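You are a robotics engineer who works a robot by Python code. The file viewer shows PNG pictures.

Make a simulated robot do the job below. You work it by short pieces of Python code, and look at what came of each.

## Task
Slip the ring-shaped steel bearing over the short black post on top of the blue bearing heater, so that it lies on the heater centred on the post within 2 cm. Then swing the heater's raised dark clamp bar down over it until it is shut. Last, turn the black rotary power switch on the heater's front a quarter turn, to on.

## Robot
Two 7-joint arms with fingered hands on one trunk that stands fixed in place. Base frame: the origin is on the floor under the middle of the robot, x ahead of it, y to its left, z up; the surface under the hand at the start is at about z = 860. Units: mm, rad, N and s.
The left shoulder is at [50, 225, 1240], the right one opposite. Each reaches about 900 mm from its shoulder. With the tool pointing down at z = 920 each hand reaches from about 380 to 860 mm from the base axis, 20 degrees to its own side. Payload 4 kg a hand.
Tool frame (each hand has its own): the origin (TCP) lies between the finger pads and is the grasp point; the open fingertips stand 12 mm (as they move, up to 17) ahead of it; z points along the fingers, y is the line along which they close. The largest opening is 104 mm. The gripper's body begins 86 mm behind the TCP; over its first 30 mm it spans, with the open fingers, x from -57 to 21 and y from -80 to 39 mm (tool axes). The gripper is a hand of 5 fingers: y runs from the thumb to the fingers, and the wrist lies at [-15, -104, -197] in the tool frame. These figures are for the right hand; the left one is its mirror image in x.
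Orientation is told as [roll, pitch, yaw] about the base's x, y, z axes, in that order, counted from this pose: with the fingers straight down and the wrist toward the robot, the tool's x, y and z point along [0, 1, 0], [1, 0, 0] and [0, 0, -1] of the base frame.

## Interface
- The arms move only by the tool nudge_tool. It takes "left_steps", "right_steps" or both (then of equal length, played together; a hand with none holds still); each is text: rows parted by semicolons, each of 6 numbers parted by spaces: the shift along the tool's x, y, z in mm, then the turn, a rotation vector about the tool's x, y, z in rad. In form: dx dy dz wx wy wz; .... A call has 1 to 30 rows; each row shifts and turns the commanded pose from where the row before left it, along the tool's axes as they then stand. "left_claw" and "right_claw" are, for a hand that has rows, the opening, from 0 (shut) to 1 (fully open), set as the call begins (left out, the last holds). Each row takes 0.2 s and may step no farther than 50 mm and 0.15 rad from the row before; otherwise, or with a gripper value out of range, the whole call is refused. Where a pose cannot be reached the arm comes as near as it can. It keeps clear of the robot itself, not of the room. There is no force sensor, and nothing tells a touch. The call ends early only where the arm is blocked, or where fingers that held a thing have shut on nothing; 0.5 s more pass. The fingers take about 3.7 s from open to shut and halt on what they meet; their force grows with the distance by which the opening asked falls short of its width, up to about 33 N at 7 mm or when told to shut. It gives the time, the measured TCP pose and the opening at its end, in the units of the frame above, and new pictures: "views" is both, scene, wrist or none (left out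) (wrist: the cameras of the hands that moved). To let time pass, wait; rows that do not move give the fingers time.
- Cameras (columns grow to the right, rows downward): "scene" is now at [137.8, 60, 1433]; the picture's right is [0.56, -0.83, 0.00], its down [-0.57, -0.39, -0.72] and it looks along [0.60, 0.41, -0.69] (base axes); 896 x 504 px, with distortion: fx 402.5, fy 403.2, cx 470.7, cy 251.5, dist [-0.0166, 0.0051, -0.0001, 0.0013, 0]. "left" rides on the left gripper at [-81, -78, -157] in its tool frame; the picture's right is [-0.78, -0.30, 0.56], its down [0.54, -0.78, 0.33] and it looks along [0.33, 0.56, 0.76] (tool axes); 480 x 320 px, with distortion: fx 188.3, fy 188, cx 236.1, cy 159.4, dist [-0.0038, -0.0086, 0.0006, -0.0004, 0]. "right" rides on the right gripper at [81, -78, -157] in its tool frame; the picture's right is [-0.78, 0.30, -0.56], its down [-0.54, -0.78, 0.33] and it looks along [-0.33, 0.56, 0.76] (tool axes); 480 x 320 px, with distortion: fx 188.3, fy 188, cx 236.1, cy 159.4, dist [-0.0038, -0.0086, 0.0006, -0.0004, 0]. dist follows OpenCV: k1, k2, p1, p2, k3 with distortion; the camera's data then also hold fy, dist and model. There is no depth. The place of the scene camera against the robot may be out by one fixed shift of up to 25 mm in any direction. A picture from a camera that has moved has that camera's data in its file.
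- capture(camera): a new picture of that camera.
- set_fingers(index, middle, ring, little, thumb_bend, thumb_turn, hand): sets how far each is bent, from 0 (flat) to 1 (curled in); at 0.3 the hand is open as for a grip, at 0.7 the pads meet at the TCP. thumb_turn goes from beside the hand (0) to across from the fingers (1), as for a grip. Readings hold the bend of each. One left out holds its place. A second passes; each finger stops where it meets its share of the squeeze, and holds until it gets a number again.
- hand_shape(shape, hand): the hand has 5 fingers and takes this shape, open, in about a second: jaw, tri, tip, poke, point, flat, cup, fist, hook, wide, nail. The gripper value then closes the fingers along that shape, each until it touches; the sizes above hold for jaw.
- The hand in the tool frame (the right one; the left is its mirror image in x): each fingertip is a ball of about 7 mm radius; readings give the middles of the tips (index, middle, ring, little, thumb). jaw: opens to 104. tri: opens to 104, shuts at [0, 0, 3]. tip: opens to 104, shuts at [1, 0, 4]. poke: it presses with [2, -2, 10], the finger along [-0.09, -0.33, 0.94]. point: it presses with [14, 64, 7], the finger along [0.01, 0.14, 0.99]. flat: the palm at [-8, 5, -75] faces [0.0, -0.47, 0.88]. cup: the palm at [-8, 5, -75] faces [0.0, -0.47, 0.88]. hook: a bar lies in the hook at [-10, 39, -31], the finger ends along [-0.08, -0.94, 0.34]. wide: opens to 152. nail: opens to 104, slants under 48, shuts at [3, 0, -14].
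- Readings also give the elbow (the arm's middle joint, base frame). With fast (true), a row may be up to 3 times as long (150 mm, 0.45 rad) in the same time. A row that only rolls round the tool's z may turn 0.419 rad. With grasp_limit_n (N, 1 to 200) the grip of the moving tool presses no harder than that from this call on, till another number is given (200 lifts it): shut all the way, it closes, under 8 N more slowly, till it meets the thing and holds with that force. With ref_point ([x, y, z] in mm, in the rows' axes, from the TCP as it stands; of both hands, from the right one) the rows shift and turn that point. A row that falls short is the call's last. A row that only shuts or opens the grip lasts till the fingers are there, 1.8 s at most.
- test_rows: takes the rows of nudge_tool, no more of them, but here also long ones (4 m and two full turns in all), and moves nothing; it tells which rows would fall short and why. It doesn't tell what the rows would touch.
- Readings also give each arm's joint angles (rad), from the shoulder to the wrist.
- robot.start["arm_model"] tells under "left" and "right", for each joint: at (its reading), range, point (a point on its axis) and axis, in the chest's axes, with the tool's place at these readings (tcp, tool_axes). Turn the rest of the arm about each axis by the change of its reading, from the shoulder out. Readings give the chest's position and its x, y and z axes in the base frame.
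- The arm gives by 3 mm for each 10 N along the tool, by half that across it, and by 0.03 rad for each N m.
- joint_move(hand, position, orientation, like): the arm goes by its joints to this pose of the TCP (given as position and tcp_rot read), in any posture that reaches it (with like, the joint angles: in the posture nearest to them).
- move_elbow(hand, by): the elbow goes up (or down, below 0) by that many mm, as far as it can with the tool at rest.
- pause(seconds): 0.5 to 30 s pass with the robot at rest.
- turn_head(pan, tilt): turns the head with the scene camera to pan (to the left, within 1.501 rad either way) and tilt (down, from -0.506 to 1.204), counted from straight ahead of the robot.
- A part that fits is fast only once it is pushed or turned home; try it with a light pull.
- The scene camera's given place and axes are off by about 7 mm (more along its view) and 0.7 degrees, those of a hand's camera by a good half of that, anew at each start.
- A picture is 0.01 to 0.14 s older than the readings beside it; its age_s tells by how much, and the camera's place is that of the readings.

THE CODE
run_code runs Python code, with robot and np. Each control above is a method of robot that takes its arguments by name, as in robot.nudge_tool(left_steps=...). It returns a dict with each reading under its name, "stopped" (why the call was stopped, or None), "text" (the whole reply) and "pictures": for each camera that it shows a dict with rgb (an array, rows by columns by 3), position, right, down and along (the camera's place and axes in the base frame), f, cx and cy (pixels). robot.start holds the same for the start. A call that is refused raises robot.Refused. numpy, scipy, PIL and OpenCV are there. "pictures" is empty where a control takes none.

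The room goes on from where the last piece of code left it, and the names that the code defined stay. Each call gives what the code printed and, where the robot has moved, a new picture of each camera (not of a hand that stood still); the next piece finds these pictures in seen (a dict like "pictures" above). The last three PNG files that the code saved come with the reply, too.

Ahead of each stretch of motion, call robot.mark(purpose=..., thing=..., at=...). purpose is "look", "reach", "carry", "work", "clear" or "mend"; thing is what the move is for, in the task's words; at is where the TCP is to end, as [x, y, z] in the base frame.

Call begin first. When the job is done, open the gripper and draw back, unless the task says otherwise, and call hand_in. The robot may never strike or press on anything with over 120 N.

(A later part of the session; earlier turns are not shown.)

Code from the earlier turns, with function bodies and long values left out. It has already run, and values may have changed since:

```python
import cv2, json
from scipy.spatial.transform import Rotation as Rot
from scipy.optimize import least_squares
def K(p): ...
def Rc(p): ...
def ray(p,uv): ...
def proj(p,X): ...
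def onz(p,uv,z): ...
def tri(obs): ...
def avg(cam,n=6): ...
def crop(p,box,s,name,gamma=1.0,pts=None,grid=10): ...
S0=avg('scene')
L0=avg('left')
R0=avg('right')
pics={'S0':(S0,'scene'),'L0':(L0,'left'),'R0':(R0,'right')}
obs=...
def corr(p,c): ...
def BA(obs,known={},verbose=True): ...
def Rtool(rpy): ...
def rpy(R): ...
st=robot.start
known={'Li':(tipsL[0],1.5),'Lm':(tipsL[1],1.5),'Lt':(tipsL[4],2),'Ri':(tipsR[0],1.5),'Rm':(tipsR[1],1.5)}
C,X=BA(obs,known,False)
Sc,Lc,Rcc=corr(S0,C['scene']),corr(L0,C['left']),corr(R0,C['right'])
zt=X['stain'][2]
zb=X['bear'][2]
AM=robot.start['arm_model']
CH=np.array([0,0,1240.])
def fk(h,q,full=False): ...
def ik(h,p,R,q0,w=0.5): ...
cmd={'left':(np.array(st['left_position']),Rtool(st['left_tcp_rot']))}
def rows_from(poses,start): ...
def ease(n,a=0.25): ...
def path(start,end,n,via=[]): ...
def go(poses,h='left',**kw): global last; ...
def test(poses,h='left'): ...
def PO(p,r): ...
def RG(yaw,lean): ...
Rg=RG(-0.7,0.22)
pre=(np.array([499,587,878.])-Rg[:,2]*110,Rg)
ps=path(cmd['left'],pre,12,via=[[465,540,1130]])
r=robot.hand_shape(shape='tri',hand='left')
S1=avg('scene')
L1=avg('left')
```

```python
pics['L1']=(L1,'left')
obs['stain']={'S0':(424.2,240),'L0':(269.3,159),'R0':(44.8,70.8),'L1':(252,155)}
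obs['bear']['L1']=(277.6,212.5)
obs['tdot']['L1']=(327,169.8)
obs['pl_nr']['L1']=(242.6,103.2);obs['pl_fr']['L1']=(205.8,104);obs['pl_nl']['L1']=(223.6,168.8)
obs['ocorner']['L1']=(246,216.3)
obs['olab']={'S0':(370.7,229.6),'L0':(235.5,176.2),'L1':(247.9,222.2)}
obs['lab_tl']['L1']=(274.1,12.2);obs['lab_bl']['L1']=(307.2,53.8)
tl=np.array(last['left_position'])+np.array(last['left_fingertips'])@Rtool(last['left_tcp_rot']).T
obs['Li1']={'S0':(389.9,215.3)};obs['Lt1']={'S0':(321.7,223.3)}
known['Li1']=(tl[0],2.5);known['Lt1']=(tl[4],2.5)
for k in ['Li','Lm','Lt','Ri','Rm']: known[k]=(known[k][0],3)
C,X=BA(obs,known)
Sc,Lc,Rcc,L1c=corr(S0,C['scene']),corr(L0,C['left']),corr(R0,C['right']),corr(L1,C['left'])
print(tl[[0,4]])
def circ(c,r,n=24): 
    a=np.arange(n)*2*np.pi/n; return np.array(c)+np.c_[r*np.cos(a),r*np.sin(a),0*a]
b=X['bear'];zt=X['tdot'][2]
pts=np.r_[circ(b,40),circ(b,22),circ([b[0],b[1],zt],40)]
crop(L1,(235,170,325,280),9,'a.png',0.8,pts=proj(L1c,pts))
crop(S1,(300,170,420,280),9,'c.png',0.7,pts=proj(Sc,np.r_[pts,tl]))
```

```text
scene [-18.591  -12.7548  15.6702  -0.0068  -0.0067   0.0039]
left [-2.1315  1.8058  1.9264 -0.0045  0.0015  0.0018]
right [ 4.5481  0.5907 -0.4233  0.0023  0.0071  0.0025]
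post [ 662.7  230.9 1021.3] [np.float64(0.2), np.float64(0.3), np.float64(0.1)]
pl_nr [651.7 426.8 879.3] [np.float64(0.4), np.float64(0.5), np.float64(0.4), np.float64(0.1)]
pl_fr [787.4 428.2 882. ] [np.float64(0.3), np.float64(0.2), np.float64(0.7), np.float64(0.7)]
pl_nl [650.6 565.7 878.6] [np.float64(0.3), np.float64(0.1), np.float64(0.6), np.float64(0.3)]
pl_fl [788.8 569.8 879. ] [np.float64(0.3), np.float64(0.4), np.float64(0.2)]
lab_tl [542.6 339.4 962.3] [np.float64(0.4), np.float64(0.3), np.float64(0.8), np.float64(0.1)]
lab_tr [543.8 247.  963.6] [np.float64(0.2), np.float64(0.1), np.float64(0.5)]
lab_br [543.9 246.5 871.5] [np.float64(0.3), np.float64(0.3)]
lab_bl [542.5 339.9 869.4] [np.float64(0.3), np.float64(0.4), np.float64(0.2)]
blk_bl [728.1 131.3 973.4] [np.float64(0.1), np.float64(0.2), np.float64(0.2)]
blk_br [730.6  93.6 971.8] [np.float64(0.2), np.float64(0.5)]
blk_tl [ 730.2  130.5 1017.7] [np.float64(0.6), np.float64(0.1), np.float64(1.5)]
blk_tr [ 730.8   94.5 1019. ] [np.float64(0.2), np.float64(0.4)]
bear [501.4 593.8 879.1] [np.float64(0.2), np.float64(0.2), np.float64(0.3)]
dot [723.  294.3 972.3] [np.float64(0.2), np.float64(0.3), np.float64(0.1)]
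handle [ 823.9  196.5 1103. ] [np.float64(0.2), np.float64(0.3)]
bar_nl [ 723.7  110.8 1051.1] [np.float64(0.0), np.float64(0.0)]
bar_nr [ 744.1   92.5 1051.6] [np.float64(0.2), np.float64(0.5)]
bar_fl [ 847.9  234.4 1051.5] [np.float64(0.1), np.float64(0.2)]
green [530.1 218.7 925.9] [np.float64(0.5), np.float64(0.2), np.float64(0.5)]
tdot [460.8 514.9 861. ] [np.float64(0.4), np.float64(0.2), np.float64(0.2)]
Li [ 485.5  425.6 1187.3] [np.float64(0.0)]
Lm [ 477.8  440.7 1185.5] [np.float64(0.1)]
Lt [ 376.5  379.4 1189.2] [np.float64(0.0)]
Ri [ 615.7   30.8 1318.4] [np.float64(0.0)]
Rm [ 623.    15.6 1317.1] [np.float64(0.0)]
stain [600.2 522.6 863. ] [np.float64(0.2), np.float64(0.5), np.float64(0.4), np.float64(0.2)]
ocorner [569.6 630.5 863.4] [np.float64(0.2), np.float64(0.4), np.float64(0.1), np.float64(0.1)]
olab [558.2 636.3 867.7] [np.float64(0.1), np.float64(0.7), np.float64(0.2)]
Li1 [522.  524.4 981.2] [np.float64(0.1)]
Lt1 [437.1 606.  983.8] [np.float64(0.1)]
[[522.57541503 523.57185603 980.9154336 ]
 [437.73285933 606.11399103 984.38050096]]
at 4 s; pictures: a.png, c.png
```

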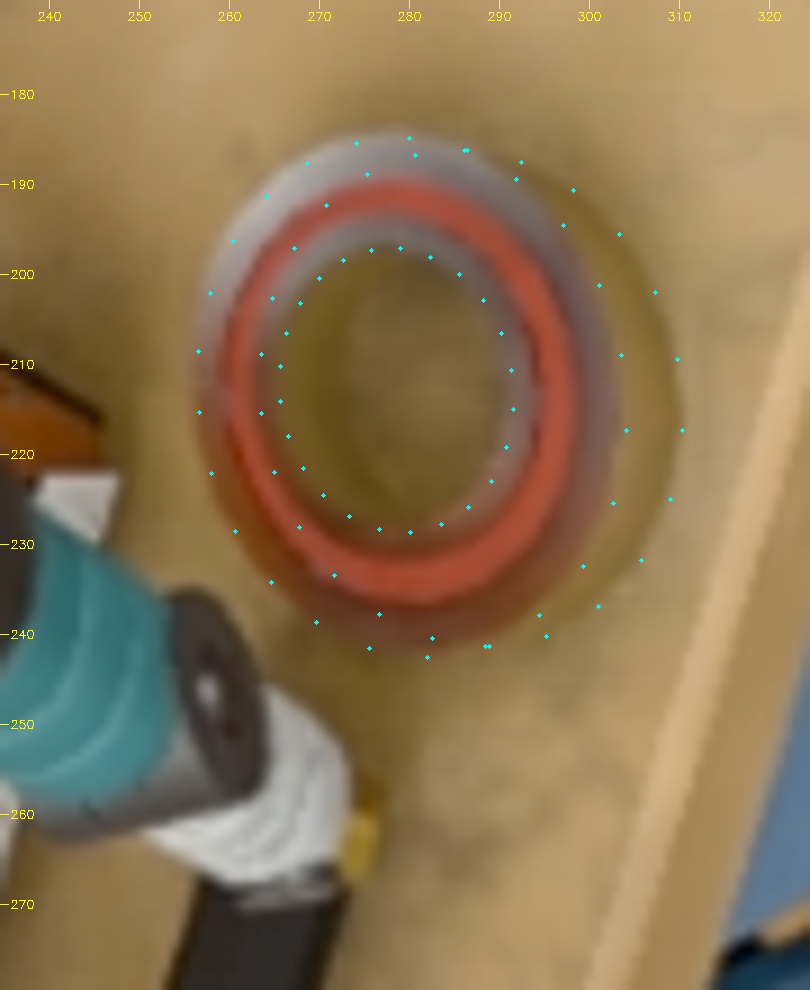

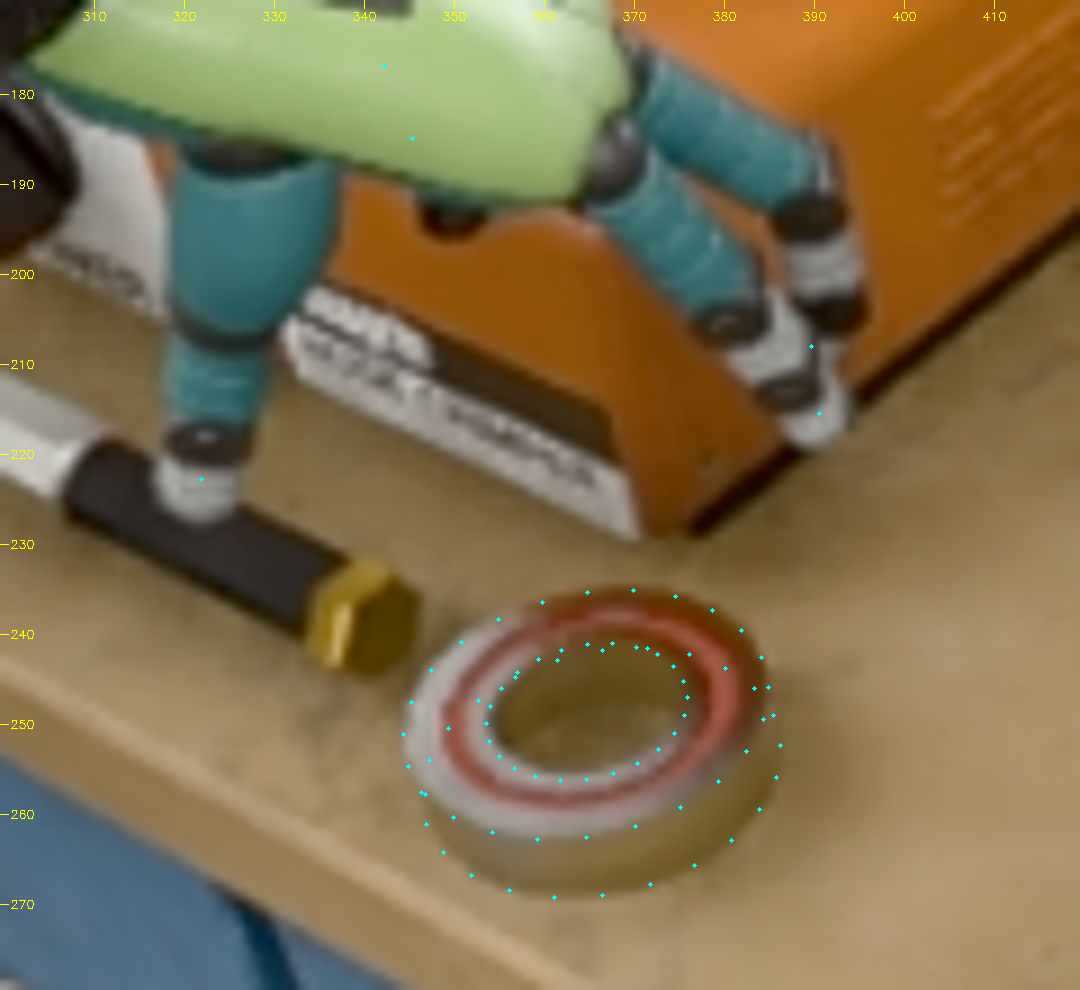

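```python
g=(np.array([500.4,592.8,876.]),Rg)
robot.mark(purpose='reach',thing='ring-shaped steel bearing',at=g[0].tolist())
go(path(cmd['left'],g,7,via=[[498,591,940]]))
S2=avg('scene');L2=avg('left')
def tips(r,h='left'): return np.array(r[h+'_position'])+np.array(r[h+'_fingertips'])@Rtool(r[h+'_tcp_rot']).T
print(tips(last).round(1))
crop(L2,(160,110,340,290),6,'a.png',0.8,pts=proj(corr(L2,C['left']),pts))
crop(S2,(280,150,440,300),7,'c.png',0.7)
```

```text
stopped None t 5.6
cmd [500.4 592.8 876. ] [ 0.22  0.   -0.7 ]
position [500.5, 591.1, 878.1]
tcp_rot [0.22, -0.002, -0.703]
gripper_width 102.2
bend [0.31, 0.3, 0.95, 0.96, 0.3, 0.97]
fingertips [[-9.1, 58.0, 3.2], [8.8, 59.0, 3.9], [25.0, -6.3, -54.5], [36.8, -8.7, -62.5], [-0.6, -60.1, 1.3]]
joint angles [0.124, 1.012, 0.126, 1.29, 1.438, -1.145, -1.166]
elbow [91.1, 523.4, 1060.6]
[[539.5 547.4 873.1]
 [551.6 560.2 876.3]
 [503.7 604.8 936.7]
 [508.2 613.8 947.1]
 [454.5 629.7 876.6]]
at 6 s; pictures: scene, left, a.png, c.png
```

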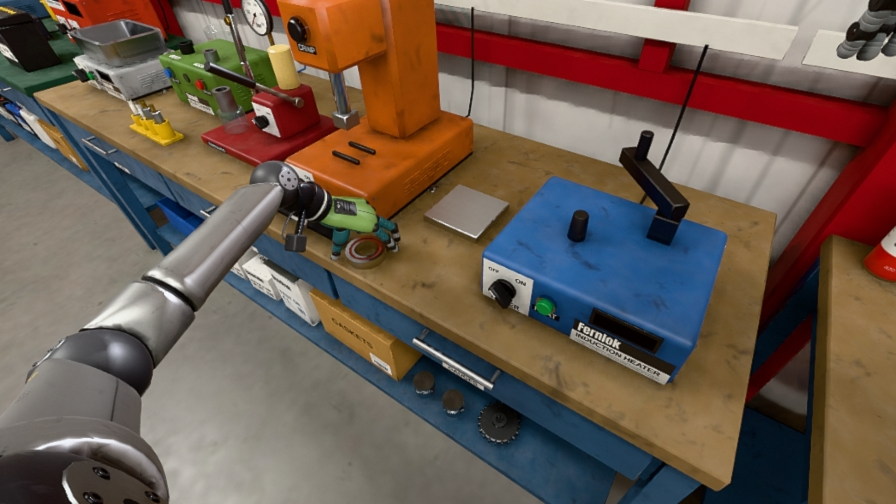

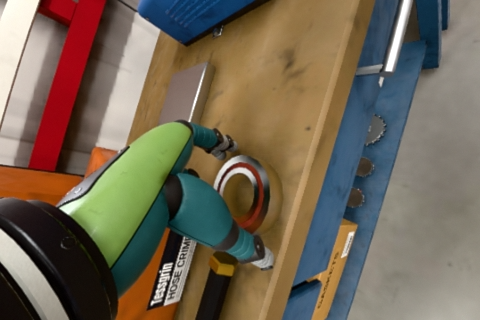

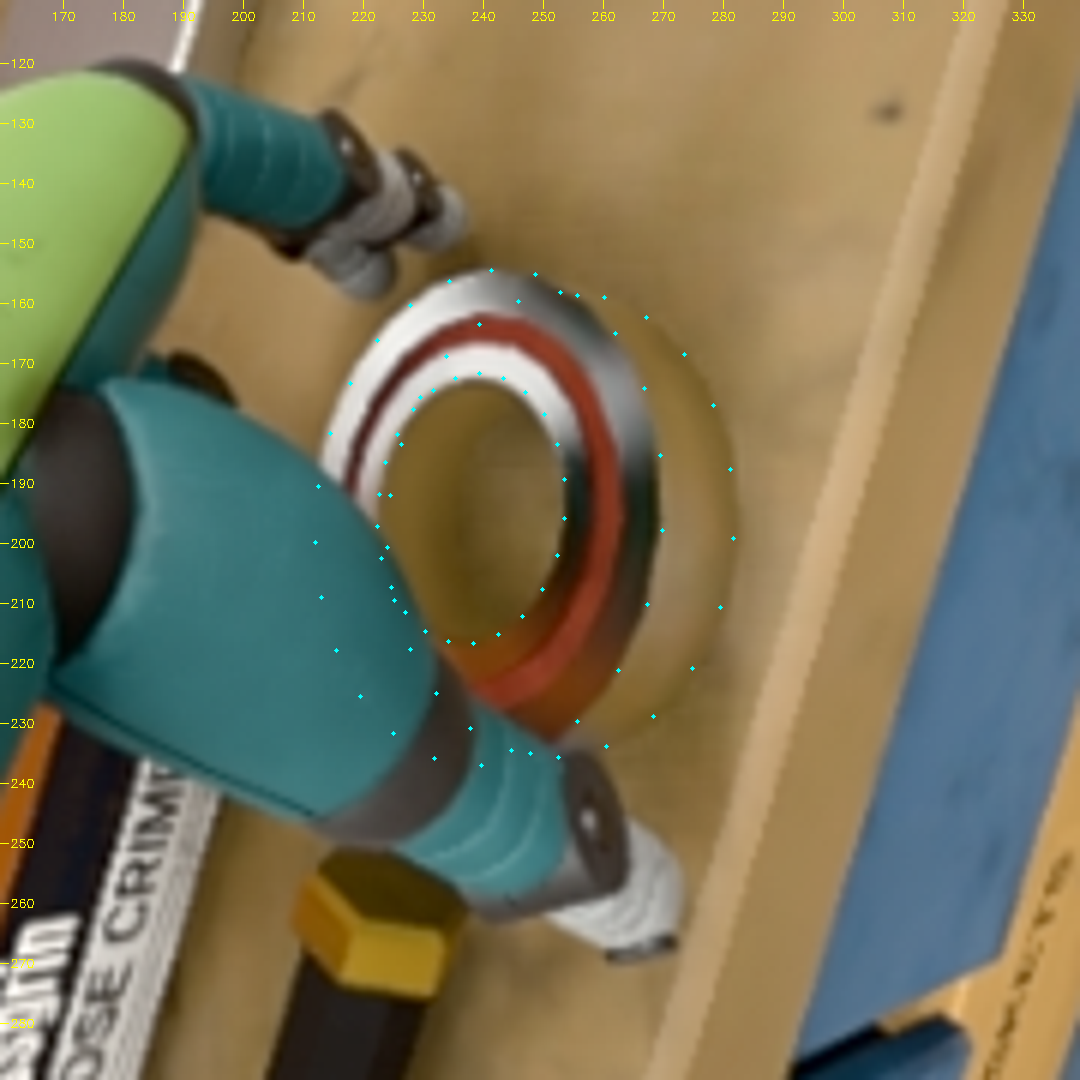

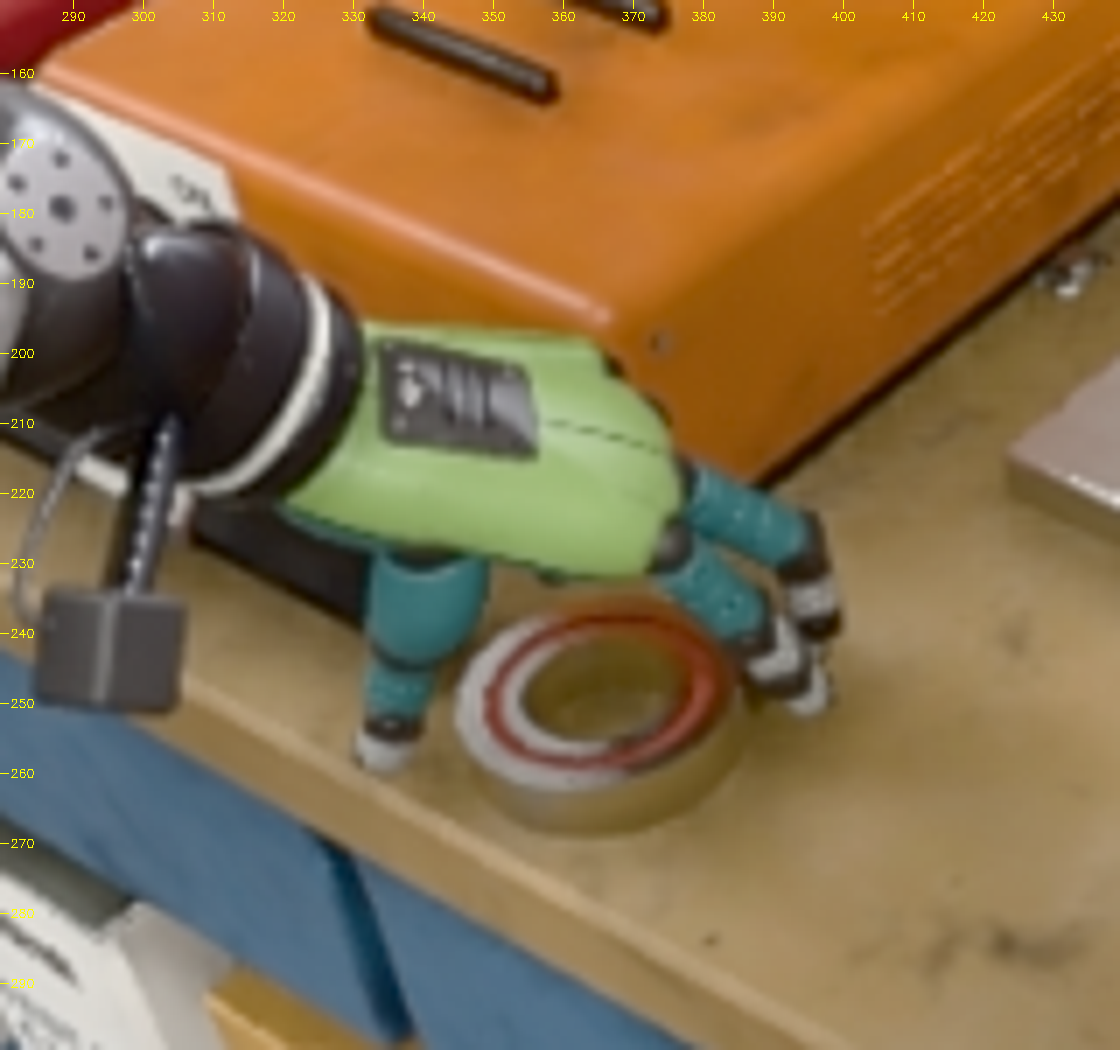

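```python
g2=(g[0]+[0.3,1.3,-1.5],Rg)
go([g2]*6,left_claw=0)
print(tips(last).round(1))
S3=avg('scene',3);L3=avg('left',3)
crop(L3,(160,110,340,290),6,'a.png',0.8,pts=proj(corr(L3,C['left']),pts))
crop(S3,(280,150,440,300),7,'c.png',0.7)
```

```text
stopped None t 7.3
cmd [500.7 594.1 874.5] [ 0.22  0.   -0.7 ]
position [500.1, 592.8, 876.3]
tcp_rot [0.219, -0.001, -0.698]
gripper_width 70.3
bend [0.42, 0.42, 0.96, 0.97, 0.45, 0.99]
fingertips [[-8.6, 44.1, 4.2], [9.6, 41.7, 3.5], [25.4, -7.1, -56.5], [36.3, -8.2, -63.1], [-0.9, -40.5, 2.6]]
joint angles [0.129, 1.011, 0.122, 1.281, 1.438, -1.145, -1.175]
elbow [92.9, 524.0, 1060.3]
[[529.1 558.7 870.4]
 [538.6 573.8 875. ]
 [502.7 607.  937. ]
 [507.7 614.8 945.8]
 [468.9 618.6 873.5]]
at 7 s; pictures: scene, left, a.png, c.png
```

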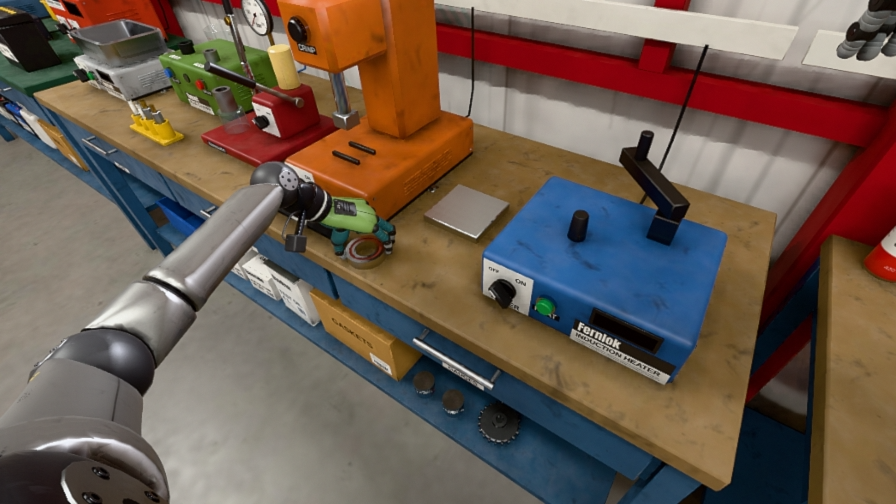

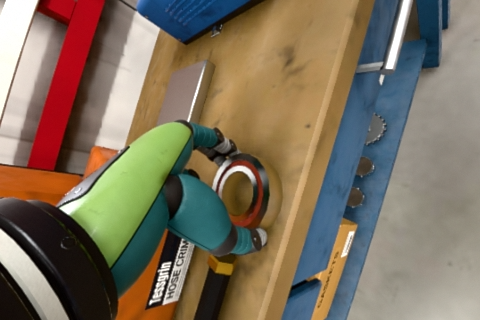

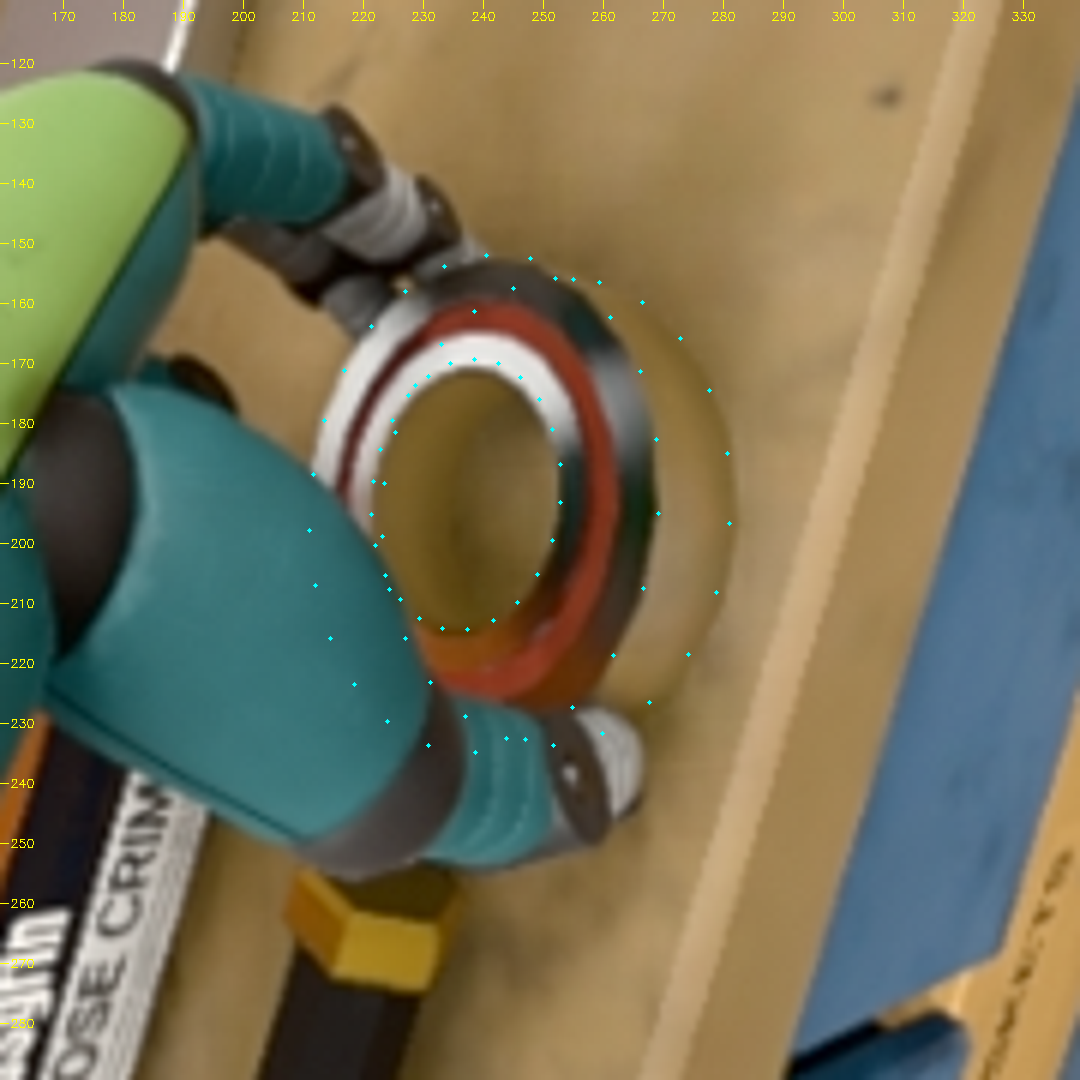

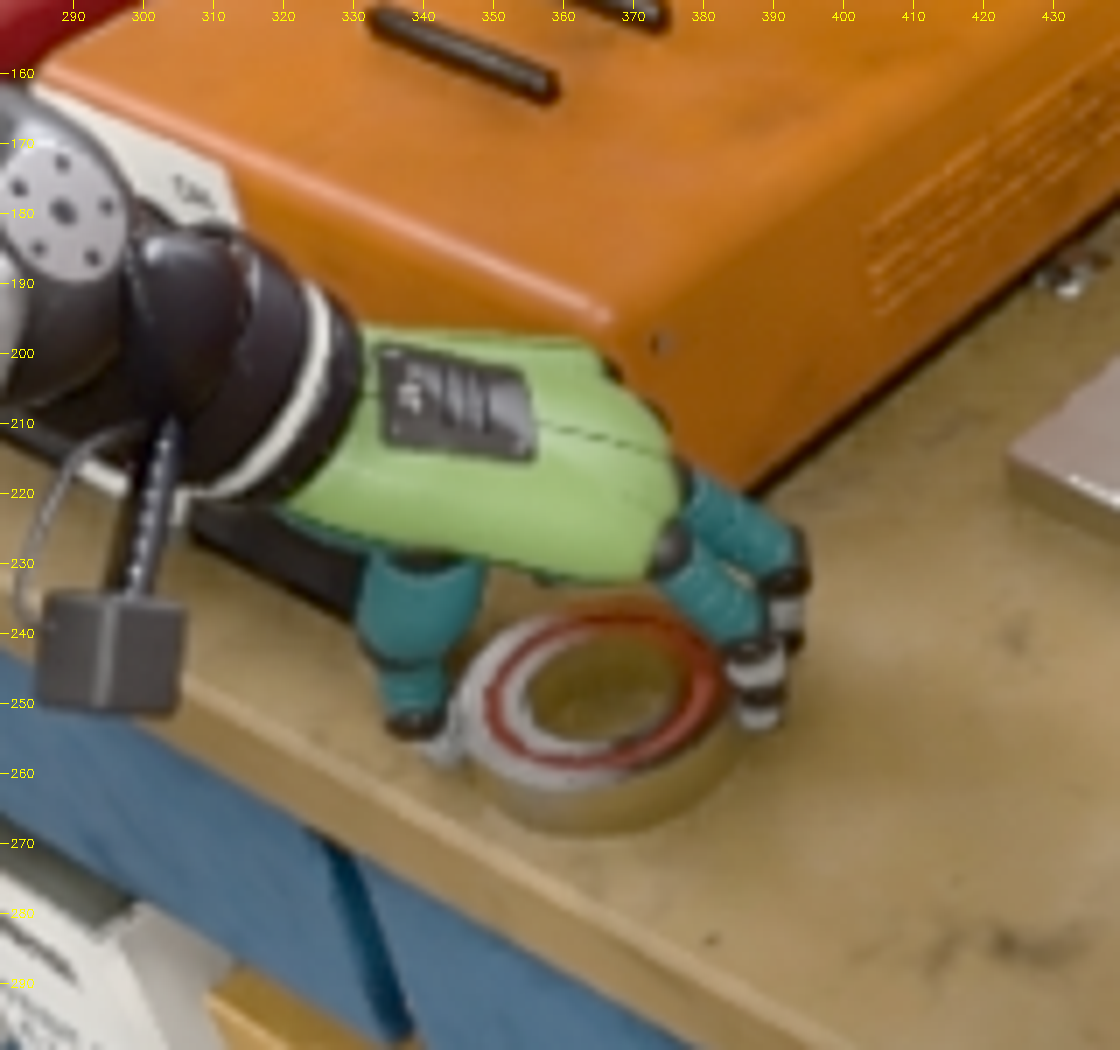

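```python
robot.mark(purpose='carry',thing='ring-shaped steel bearing',at=[662,230,987])
go(path(cmd['left'],(g2[0]+[-3,-8,55],Rg),5))
S4=avg('scene',3);L4=avg('left',3)
crop(L4,(160,110,340,290),6,'a.png',0.8,pts=proj(corr(L3,C['left']),pts))
crop(S4,(280,150,440,300),7,'c.png',0.7)
```

```text
stopped None t 8.7
cmd [497.7 586.1 929.5] [ 0.22  0.   -0.7 ]
position [498.1, 586.2, 929.4]
tcp_rot [0.22, -0.004, -0.702]
gripper_width 62.1
bend [0.42, 0.42, 1.0, 1.0, 0.49, 0.99]
fingertips [[-8.6, 44.1, 4.2], [9.6, 41.7, 3.5], [25.6, -5.3, -64.6], [36.9, -6.3, -70.4], [-0.5, -41.3, 3.6]]
joint angles [0.101, 1.079, 0.176, 1.393, 1.457, -1.206, -1.063]
elbow [84.9, 533.1, 1082.6]
at 9 s; pictures: scene, left, a.png, c.png
```

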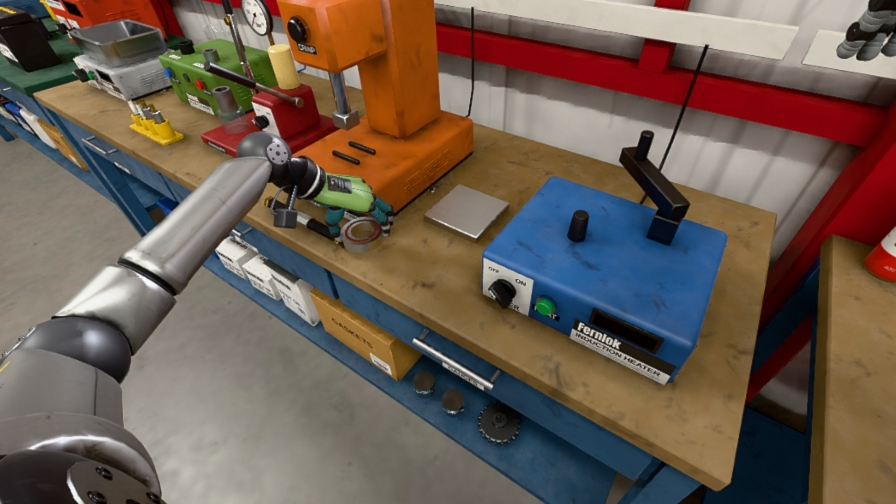

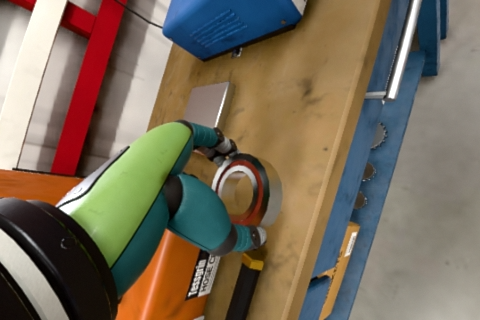

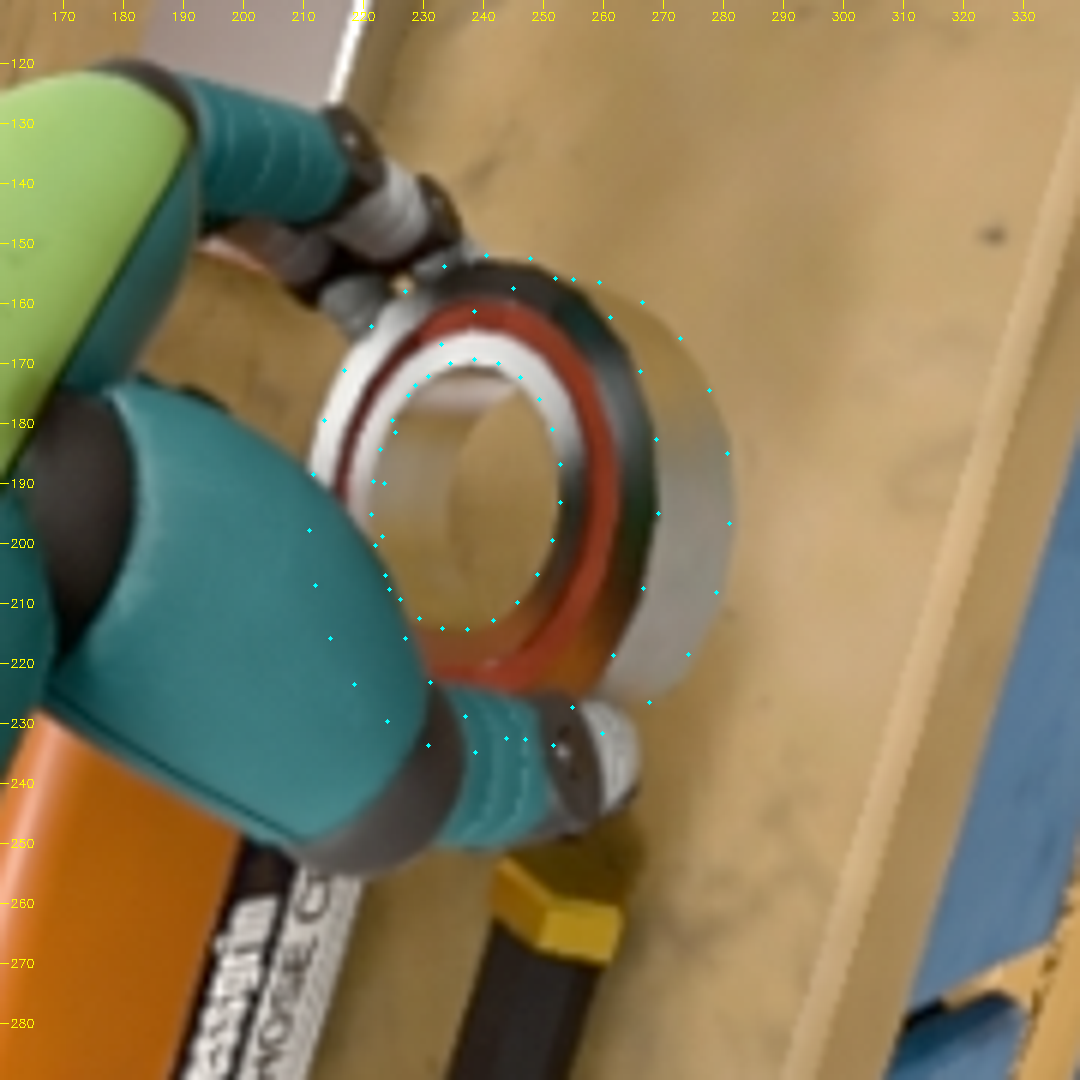

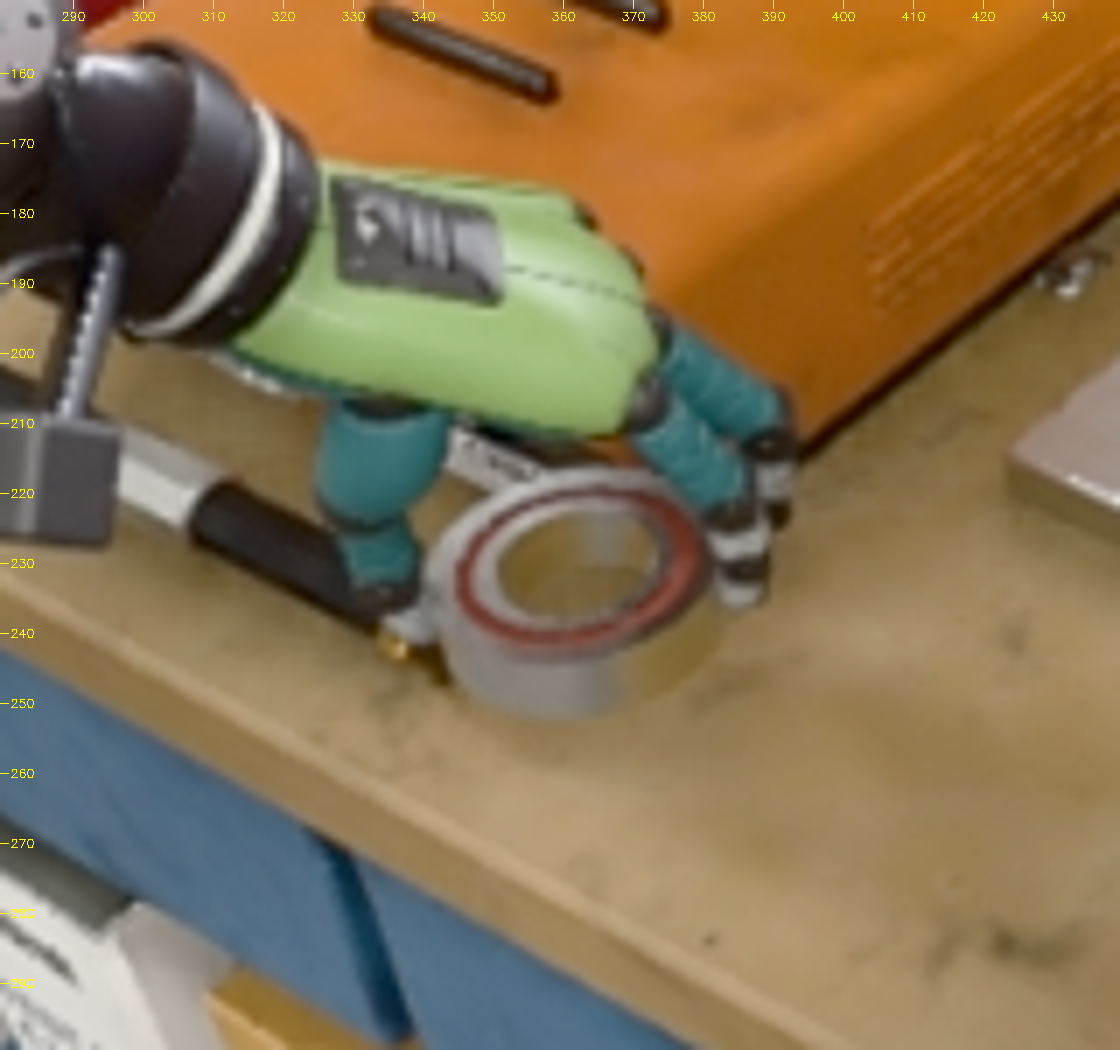

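```python
Rp=RG(-0.3,0.22)
# ring top centre in tool frame
ringT=Rtool([0.219,-0.001,-0.698]).T@(X['bear']-np.array([500.1,592.8,876.3]));print(ringT)
hov=(np.array([662.7,230.9,1062.])-Rp@ringT,Rp)
ps=path(cmd['left'],hov,16,via=[[500,540,1060],[600,330,1085]])
print(np.array([p for p,_ in ps]).round())
test(ps)
go(ps)
S5=avg('scene');L5=avg('left')
def ringpts(r):
    c=np.array(r['left_position'])+Rtool(r['left_tcp_rot'])@ringT
    return c,np.r_[circ(c,40),circ(c,22),circ(c-[0,0,18],40)]
c,rp=ringpts(last);print(c)
pp=np.r_[circ(X['post'],12,12),circ(X['post']-[0,0,49],12,12)]
crop(L5,(190,130,330,270),8,'a.png',0.7,pts=proj(corr(L5,C['left']),np.r_[rp,pp]))
crop(L5,(0,0,480,320),3,'b.png',0.7,grid=20)
crop(S5,(520,130,660,260),8,'c.png',0.7,pts=proj(Sc,np.r_[rp,pp]))
```

```text
[ 2.12365602  0.35667356 -2.3786572 ]
[[ 498.  584.  934.]
 [ 499.  579.  947.]
 [ 501.  567.  966.]
 [ 508.  547.  990.]
 [ 518.  519. 1013.]
 [ 530.  489. 1030.]
 [ 544.  457. 1044.]
 [ 559.  425. 1054.]
 [ 575.  392. 1061.]
 [ 591.  359. 1066.]
 [ 608.  326. 1068.]
 [ 625.  293. 1068.]
 [ 641.  265. 1066.]
 [ 653.  245. 1063.]
 [ 660.  233. 1060.]
 [ 662.  230. 1059.]]
every row is in reach
left fingertips at the last pose, as now bent (base frame): [[701.0, 208.0, 1054.0], [705.0, 225.0, 1058.0], [660.0, 240.0, 1129.0], [662.0, 250.0, 1136.0], [622.0, 242.0, 1057.0]]
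stopped None t 12.3
cmd [ 661.9  229.5 1059.2] [ 0.22  0.   -0.3 ]
position [661.3, 229.1, 1059.0]
tcp_rot [0.221, 0.001, -0.303]
gripper_width 60.5
bend [0.42, 0.42, 1.0, 1.0, 0.52, 0.99]
fingertips [[-8.6, 44.1, 4.2], [9.6, 41.7, 3.5], [25.6, -5.3, -64.6], [37.4, -4.9, -71.5], [-1.2, -41.8, 4.6]]
joint angles [0.993, 0.524, -0.609, 1.597, 0.614, -1.571, 0.159]
elbow [316.7, 389.3, 1084.7]
[ 662.1057578   230.47269792 1061.78596406]
at 12 s; pictures: scene, left, a.png, b.png, c.png
```

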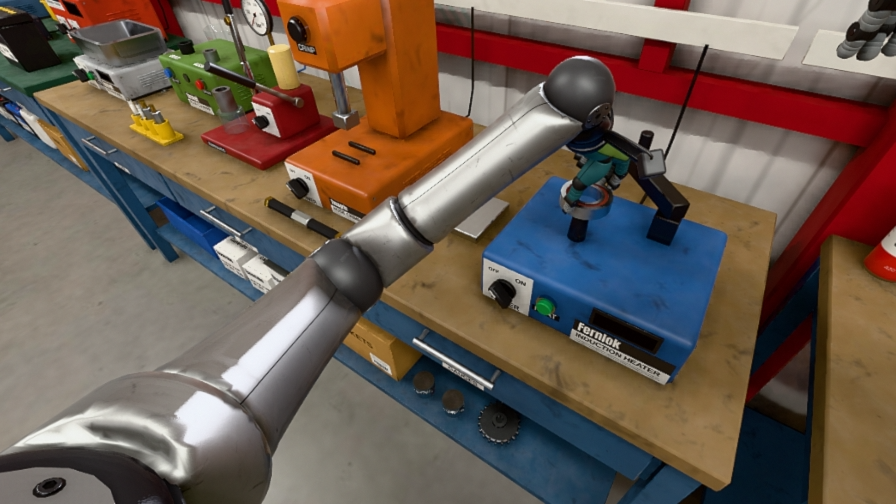

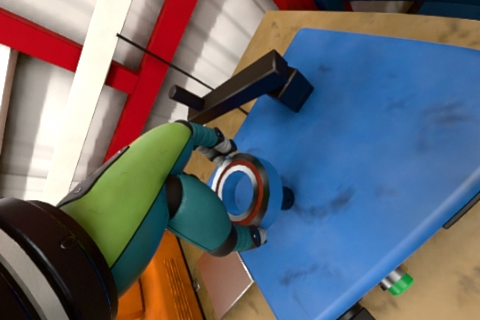

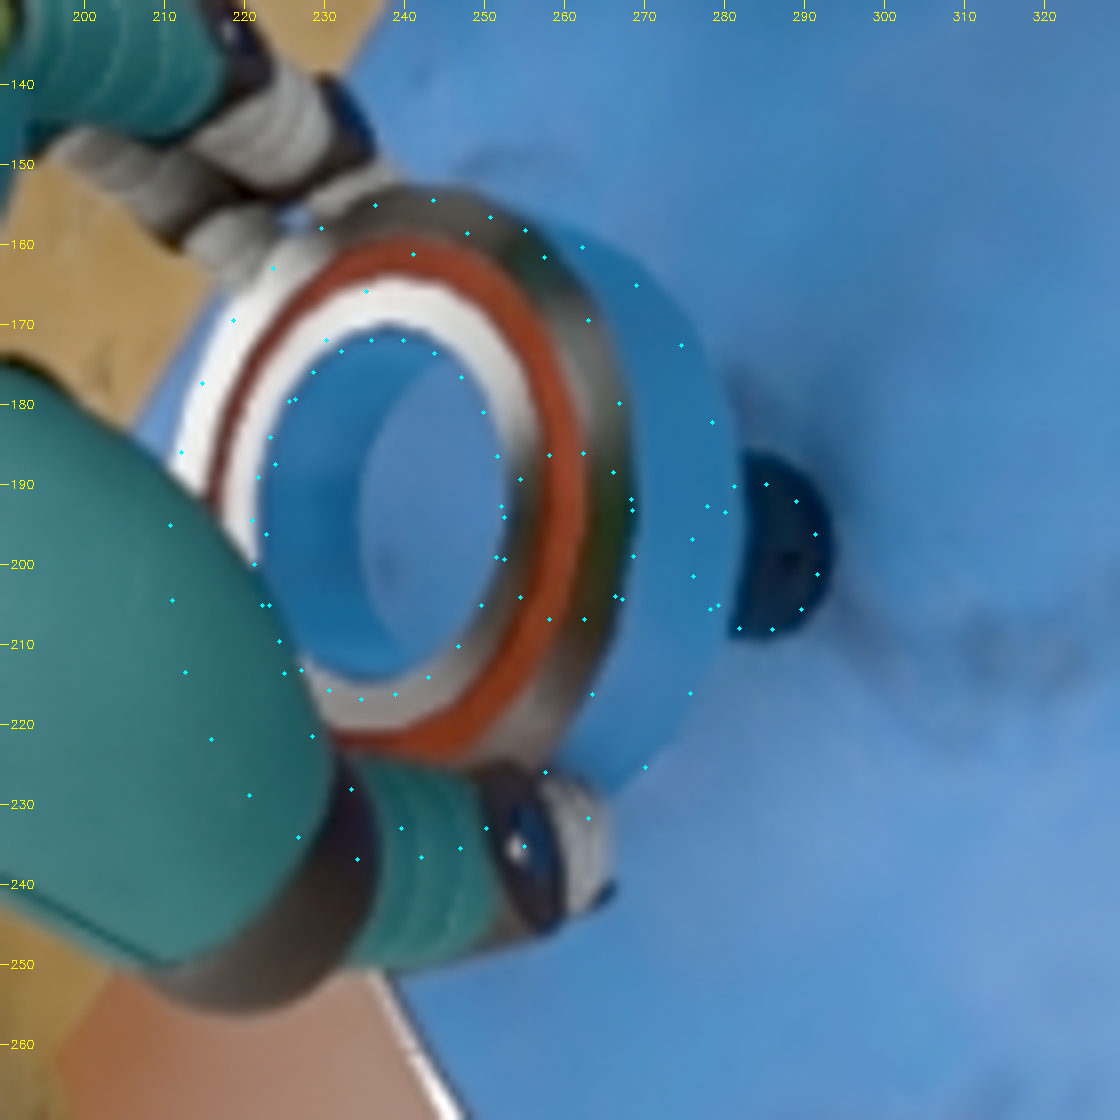

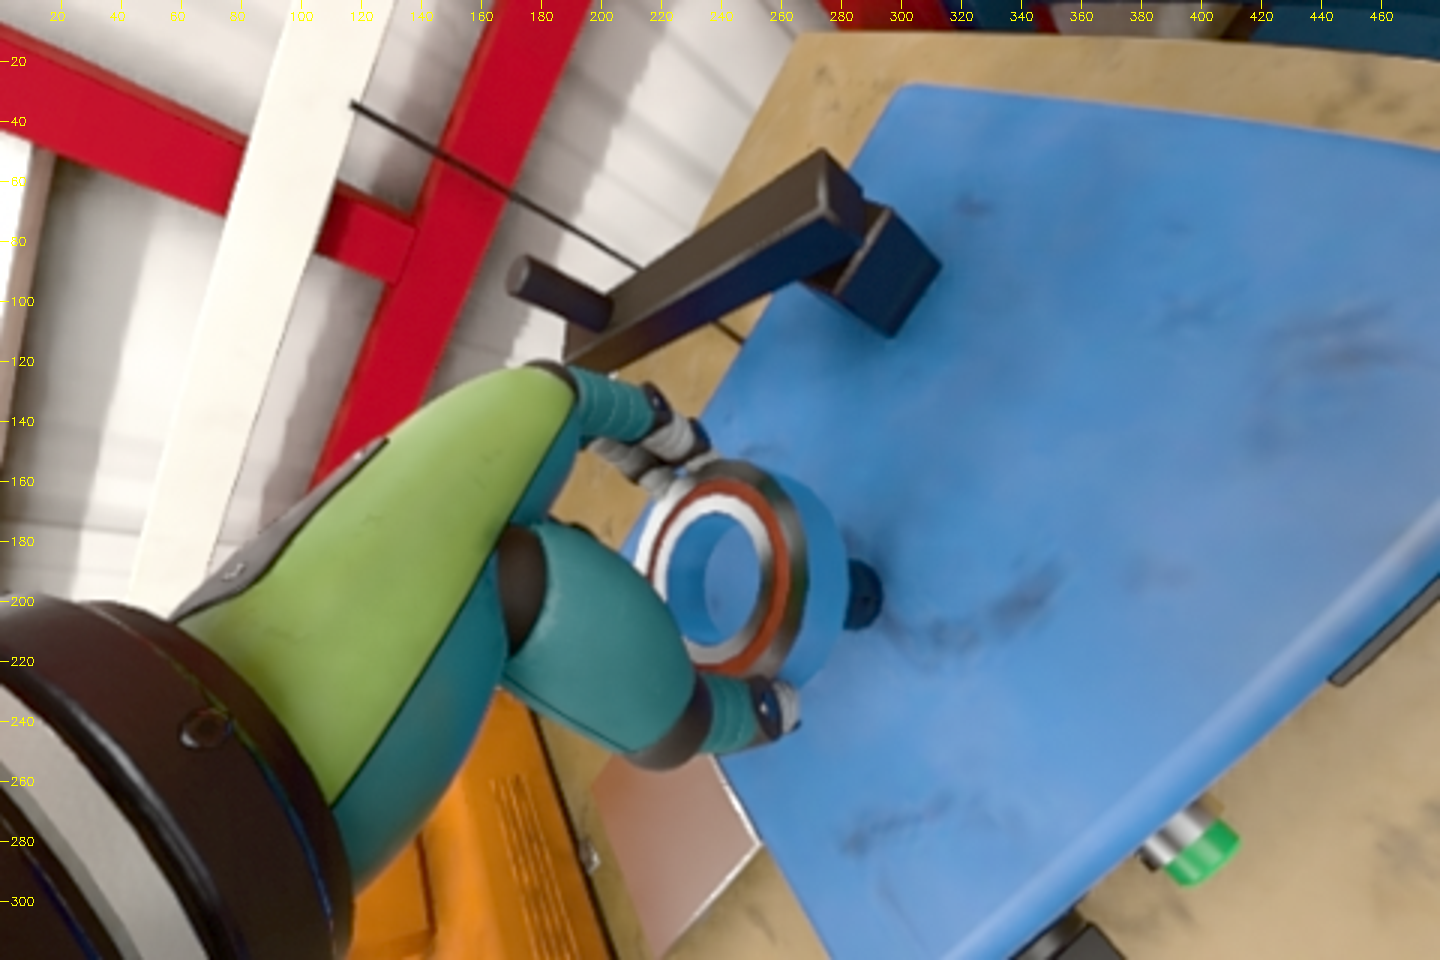

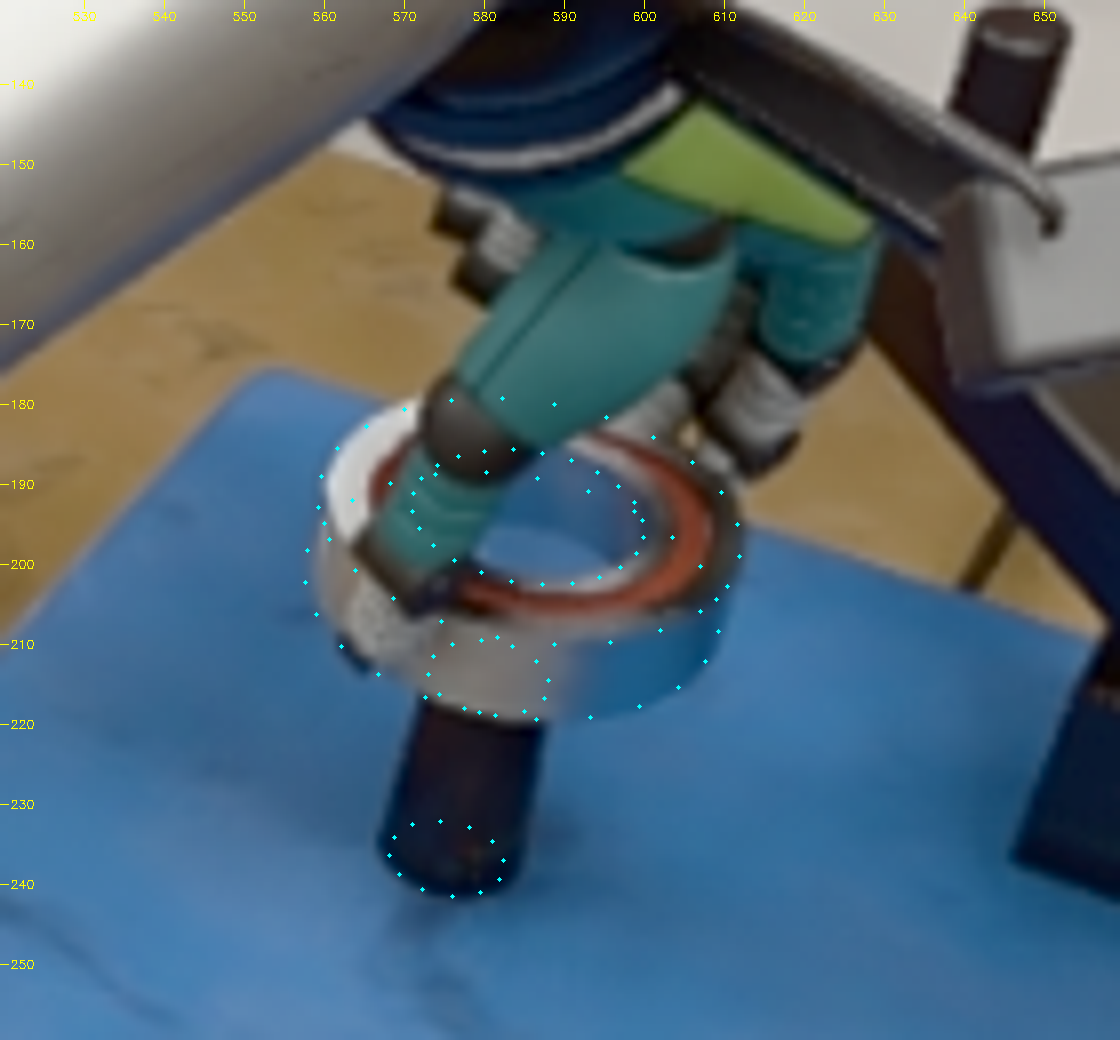

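```python
crop(L5,(160,35,330,130),8,'a.png',0.55)
pics['L5']=(L5,'left')
def f3(x,y): return (x/3-.5,y/3-.5)
obs['blk_bl']['L5']=f3(891,338);obs['blk_br']['L5']=f3(943,265);obs['blk_tr']['L5']=f3(891,206);obs['blk_tl']['L5']=f3(833,294)
obs['bar_nr']['L5']=f3(823,147);obs['bar_nl']['L5']=f3(825,217);obs['handle']['L5']=f3(519,275.5);obs['dot']['L5']=(238,200.5)
obs['green']['L5']=f3(1211,862)
C,X=BA(obs,known)
```

```text
scene [-20.5084 -13.3688  15.4887  -0.0083  -0.0042   0.009 ]
left [-2.772   2.5989  2.5593 -0.0024  0.0032  0.0049]
right [ 3.9433  1.2943 -0.68   -0.0013  0.0066  0.0072]
post [ 662.4  230.5 1020.1] [np.float64(0.2), np.float64(0.3), np.float64(0.2)]
pl_nr [651.8 426.6 878.5] [np.float64(0.3), np.float64(0.5), np.float64(0.4), np.float64(0.2)]
pl_fr [787.8 427.4 880.8] [np.float64(0.3), np.float64(0.3), np.float64(0.7), np.float64(0.8)]
pl_nl [651.4 565.6 877.9] [np.float64(0.3), np.float64(0.1), np.float64(0.6), np.float64(0.3)]
pl_fl [790.  569.3 877.7] [np.float64(0.3), np.float64(0.4), np.float64(0.2)]
lab_tl [542.3 339.6 961.7] [np.float64(0.4), np.float64(0.2), np.float64(0.8), np.float64(0.1)]
lab_tr [543.  247.2 962.9] [np.float64(0.2), np.float64(0.1), np.float64(0.5)]
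lab_br [543.1 246.7 870.5] [np.float64(0.3), np.float64(0.4)]
lab_bl [542.1 340.1 868.7] [np.float64(0.3), np.float64(0.4), np.float64(0.1)]
blk_bl [727.5 130.3 971.9] [np.float64(0.1), np.float64(0.1), np.float64(0.1), np.float64(0.1)]
blk_br [728.4  92.6 970.8] [np.float64(0.3), np.float64(0.5), np.float64(0.3)]
blk_tl [ 729.9  129.6 1016.6] [np.float64(0.5), np.float64(0.3), np.float64(1.7), np.float64(0.4)]
blk_tr [ 726.    92.7 1020.7] [np.float64(0.4), np.float64(0.8), np.float64(0.3)]
bear [502.  594.2 878.8] [np.float64(0.2), np.float64(0.3), np.float64(0.3)]
dot [724.3 293.7 969.7] [np.float64(0.2), np.float64(0.3), np.float64(0.5), np.float64(0.3)]
handle [ 824.4  194.9 1100.9] [np.float64(0.4), np.float64(0.2), np.float64(0.2)]
bar_nl [ 725.   110.7 1047.4] [np.float64(0.8), np.float64(0.4), np.float64(0.5)]
bar_nr [ 740.6   90.9 1051.9] [np.float64(0.1), np.float64(0.7), np.float64(0.2)]
bar_fl [ 847.4  232.8 1050.2] [np.float64(0.1), np.float64(0.2)]
green [528.5 218.9 926.2] [np.float64(0.7), np.float64(0.3), np.float64(0.5), np.float64(0.2)]
tdot [461.1 515.6 860.8] [np.float64(0.3), np.float64(0.2), np.float64(0.1)]
Li [ 485.7  425.5 1187.4] [np.float64(0.0)]
Lm [ 478.   440.7 1185.7] [np.float64(0.1)]
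Lt [ 376.5  379.8 1189.6] [np.float64(0.0)]
Ri [ 615.4   30.  1317.5] [np.float64(0.0)]
Rm [ 622.7   14.7 1316.2] [np.float64(0.0)]
stain [600.7 522.7 862.4] [np.float64(0.2), np.float64(0.5), np.float64(0.4), np.float64(0.1)]
ocorner [570.5 630.8 862.9] [np.float64(0.2), np.float64(0.4), np.float64(0.2), np.float64(0.1)]
olab [559.1 636.6 867.3] [np.float64(0.1), np.float64(0.6), np.float64(0.2)]
Li1 [522.2 524.3 981.3] [np.float64(0.1)]
Lt1 [437.6 606.1 984.3] [np.float64(0.0)]
at 12 s; pictures: a.png
```

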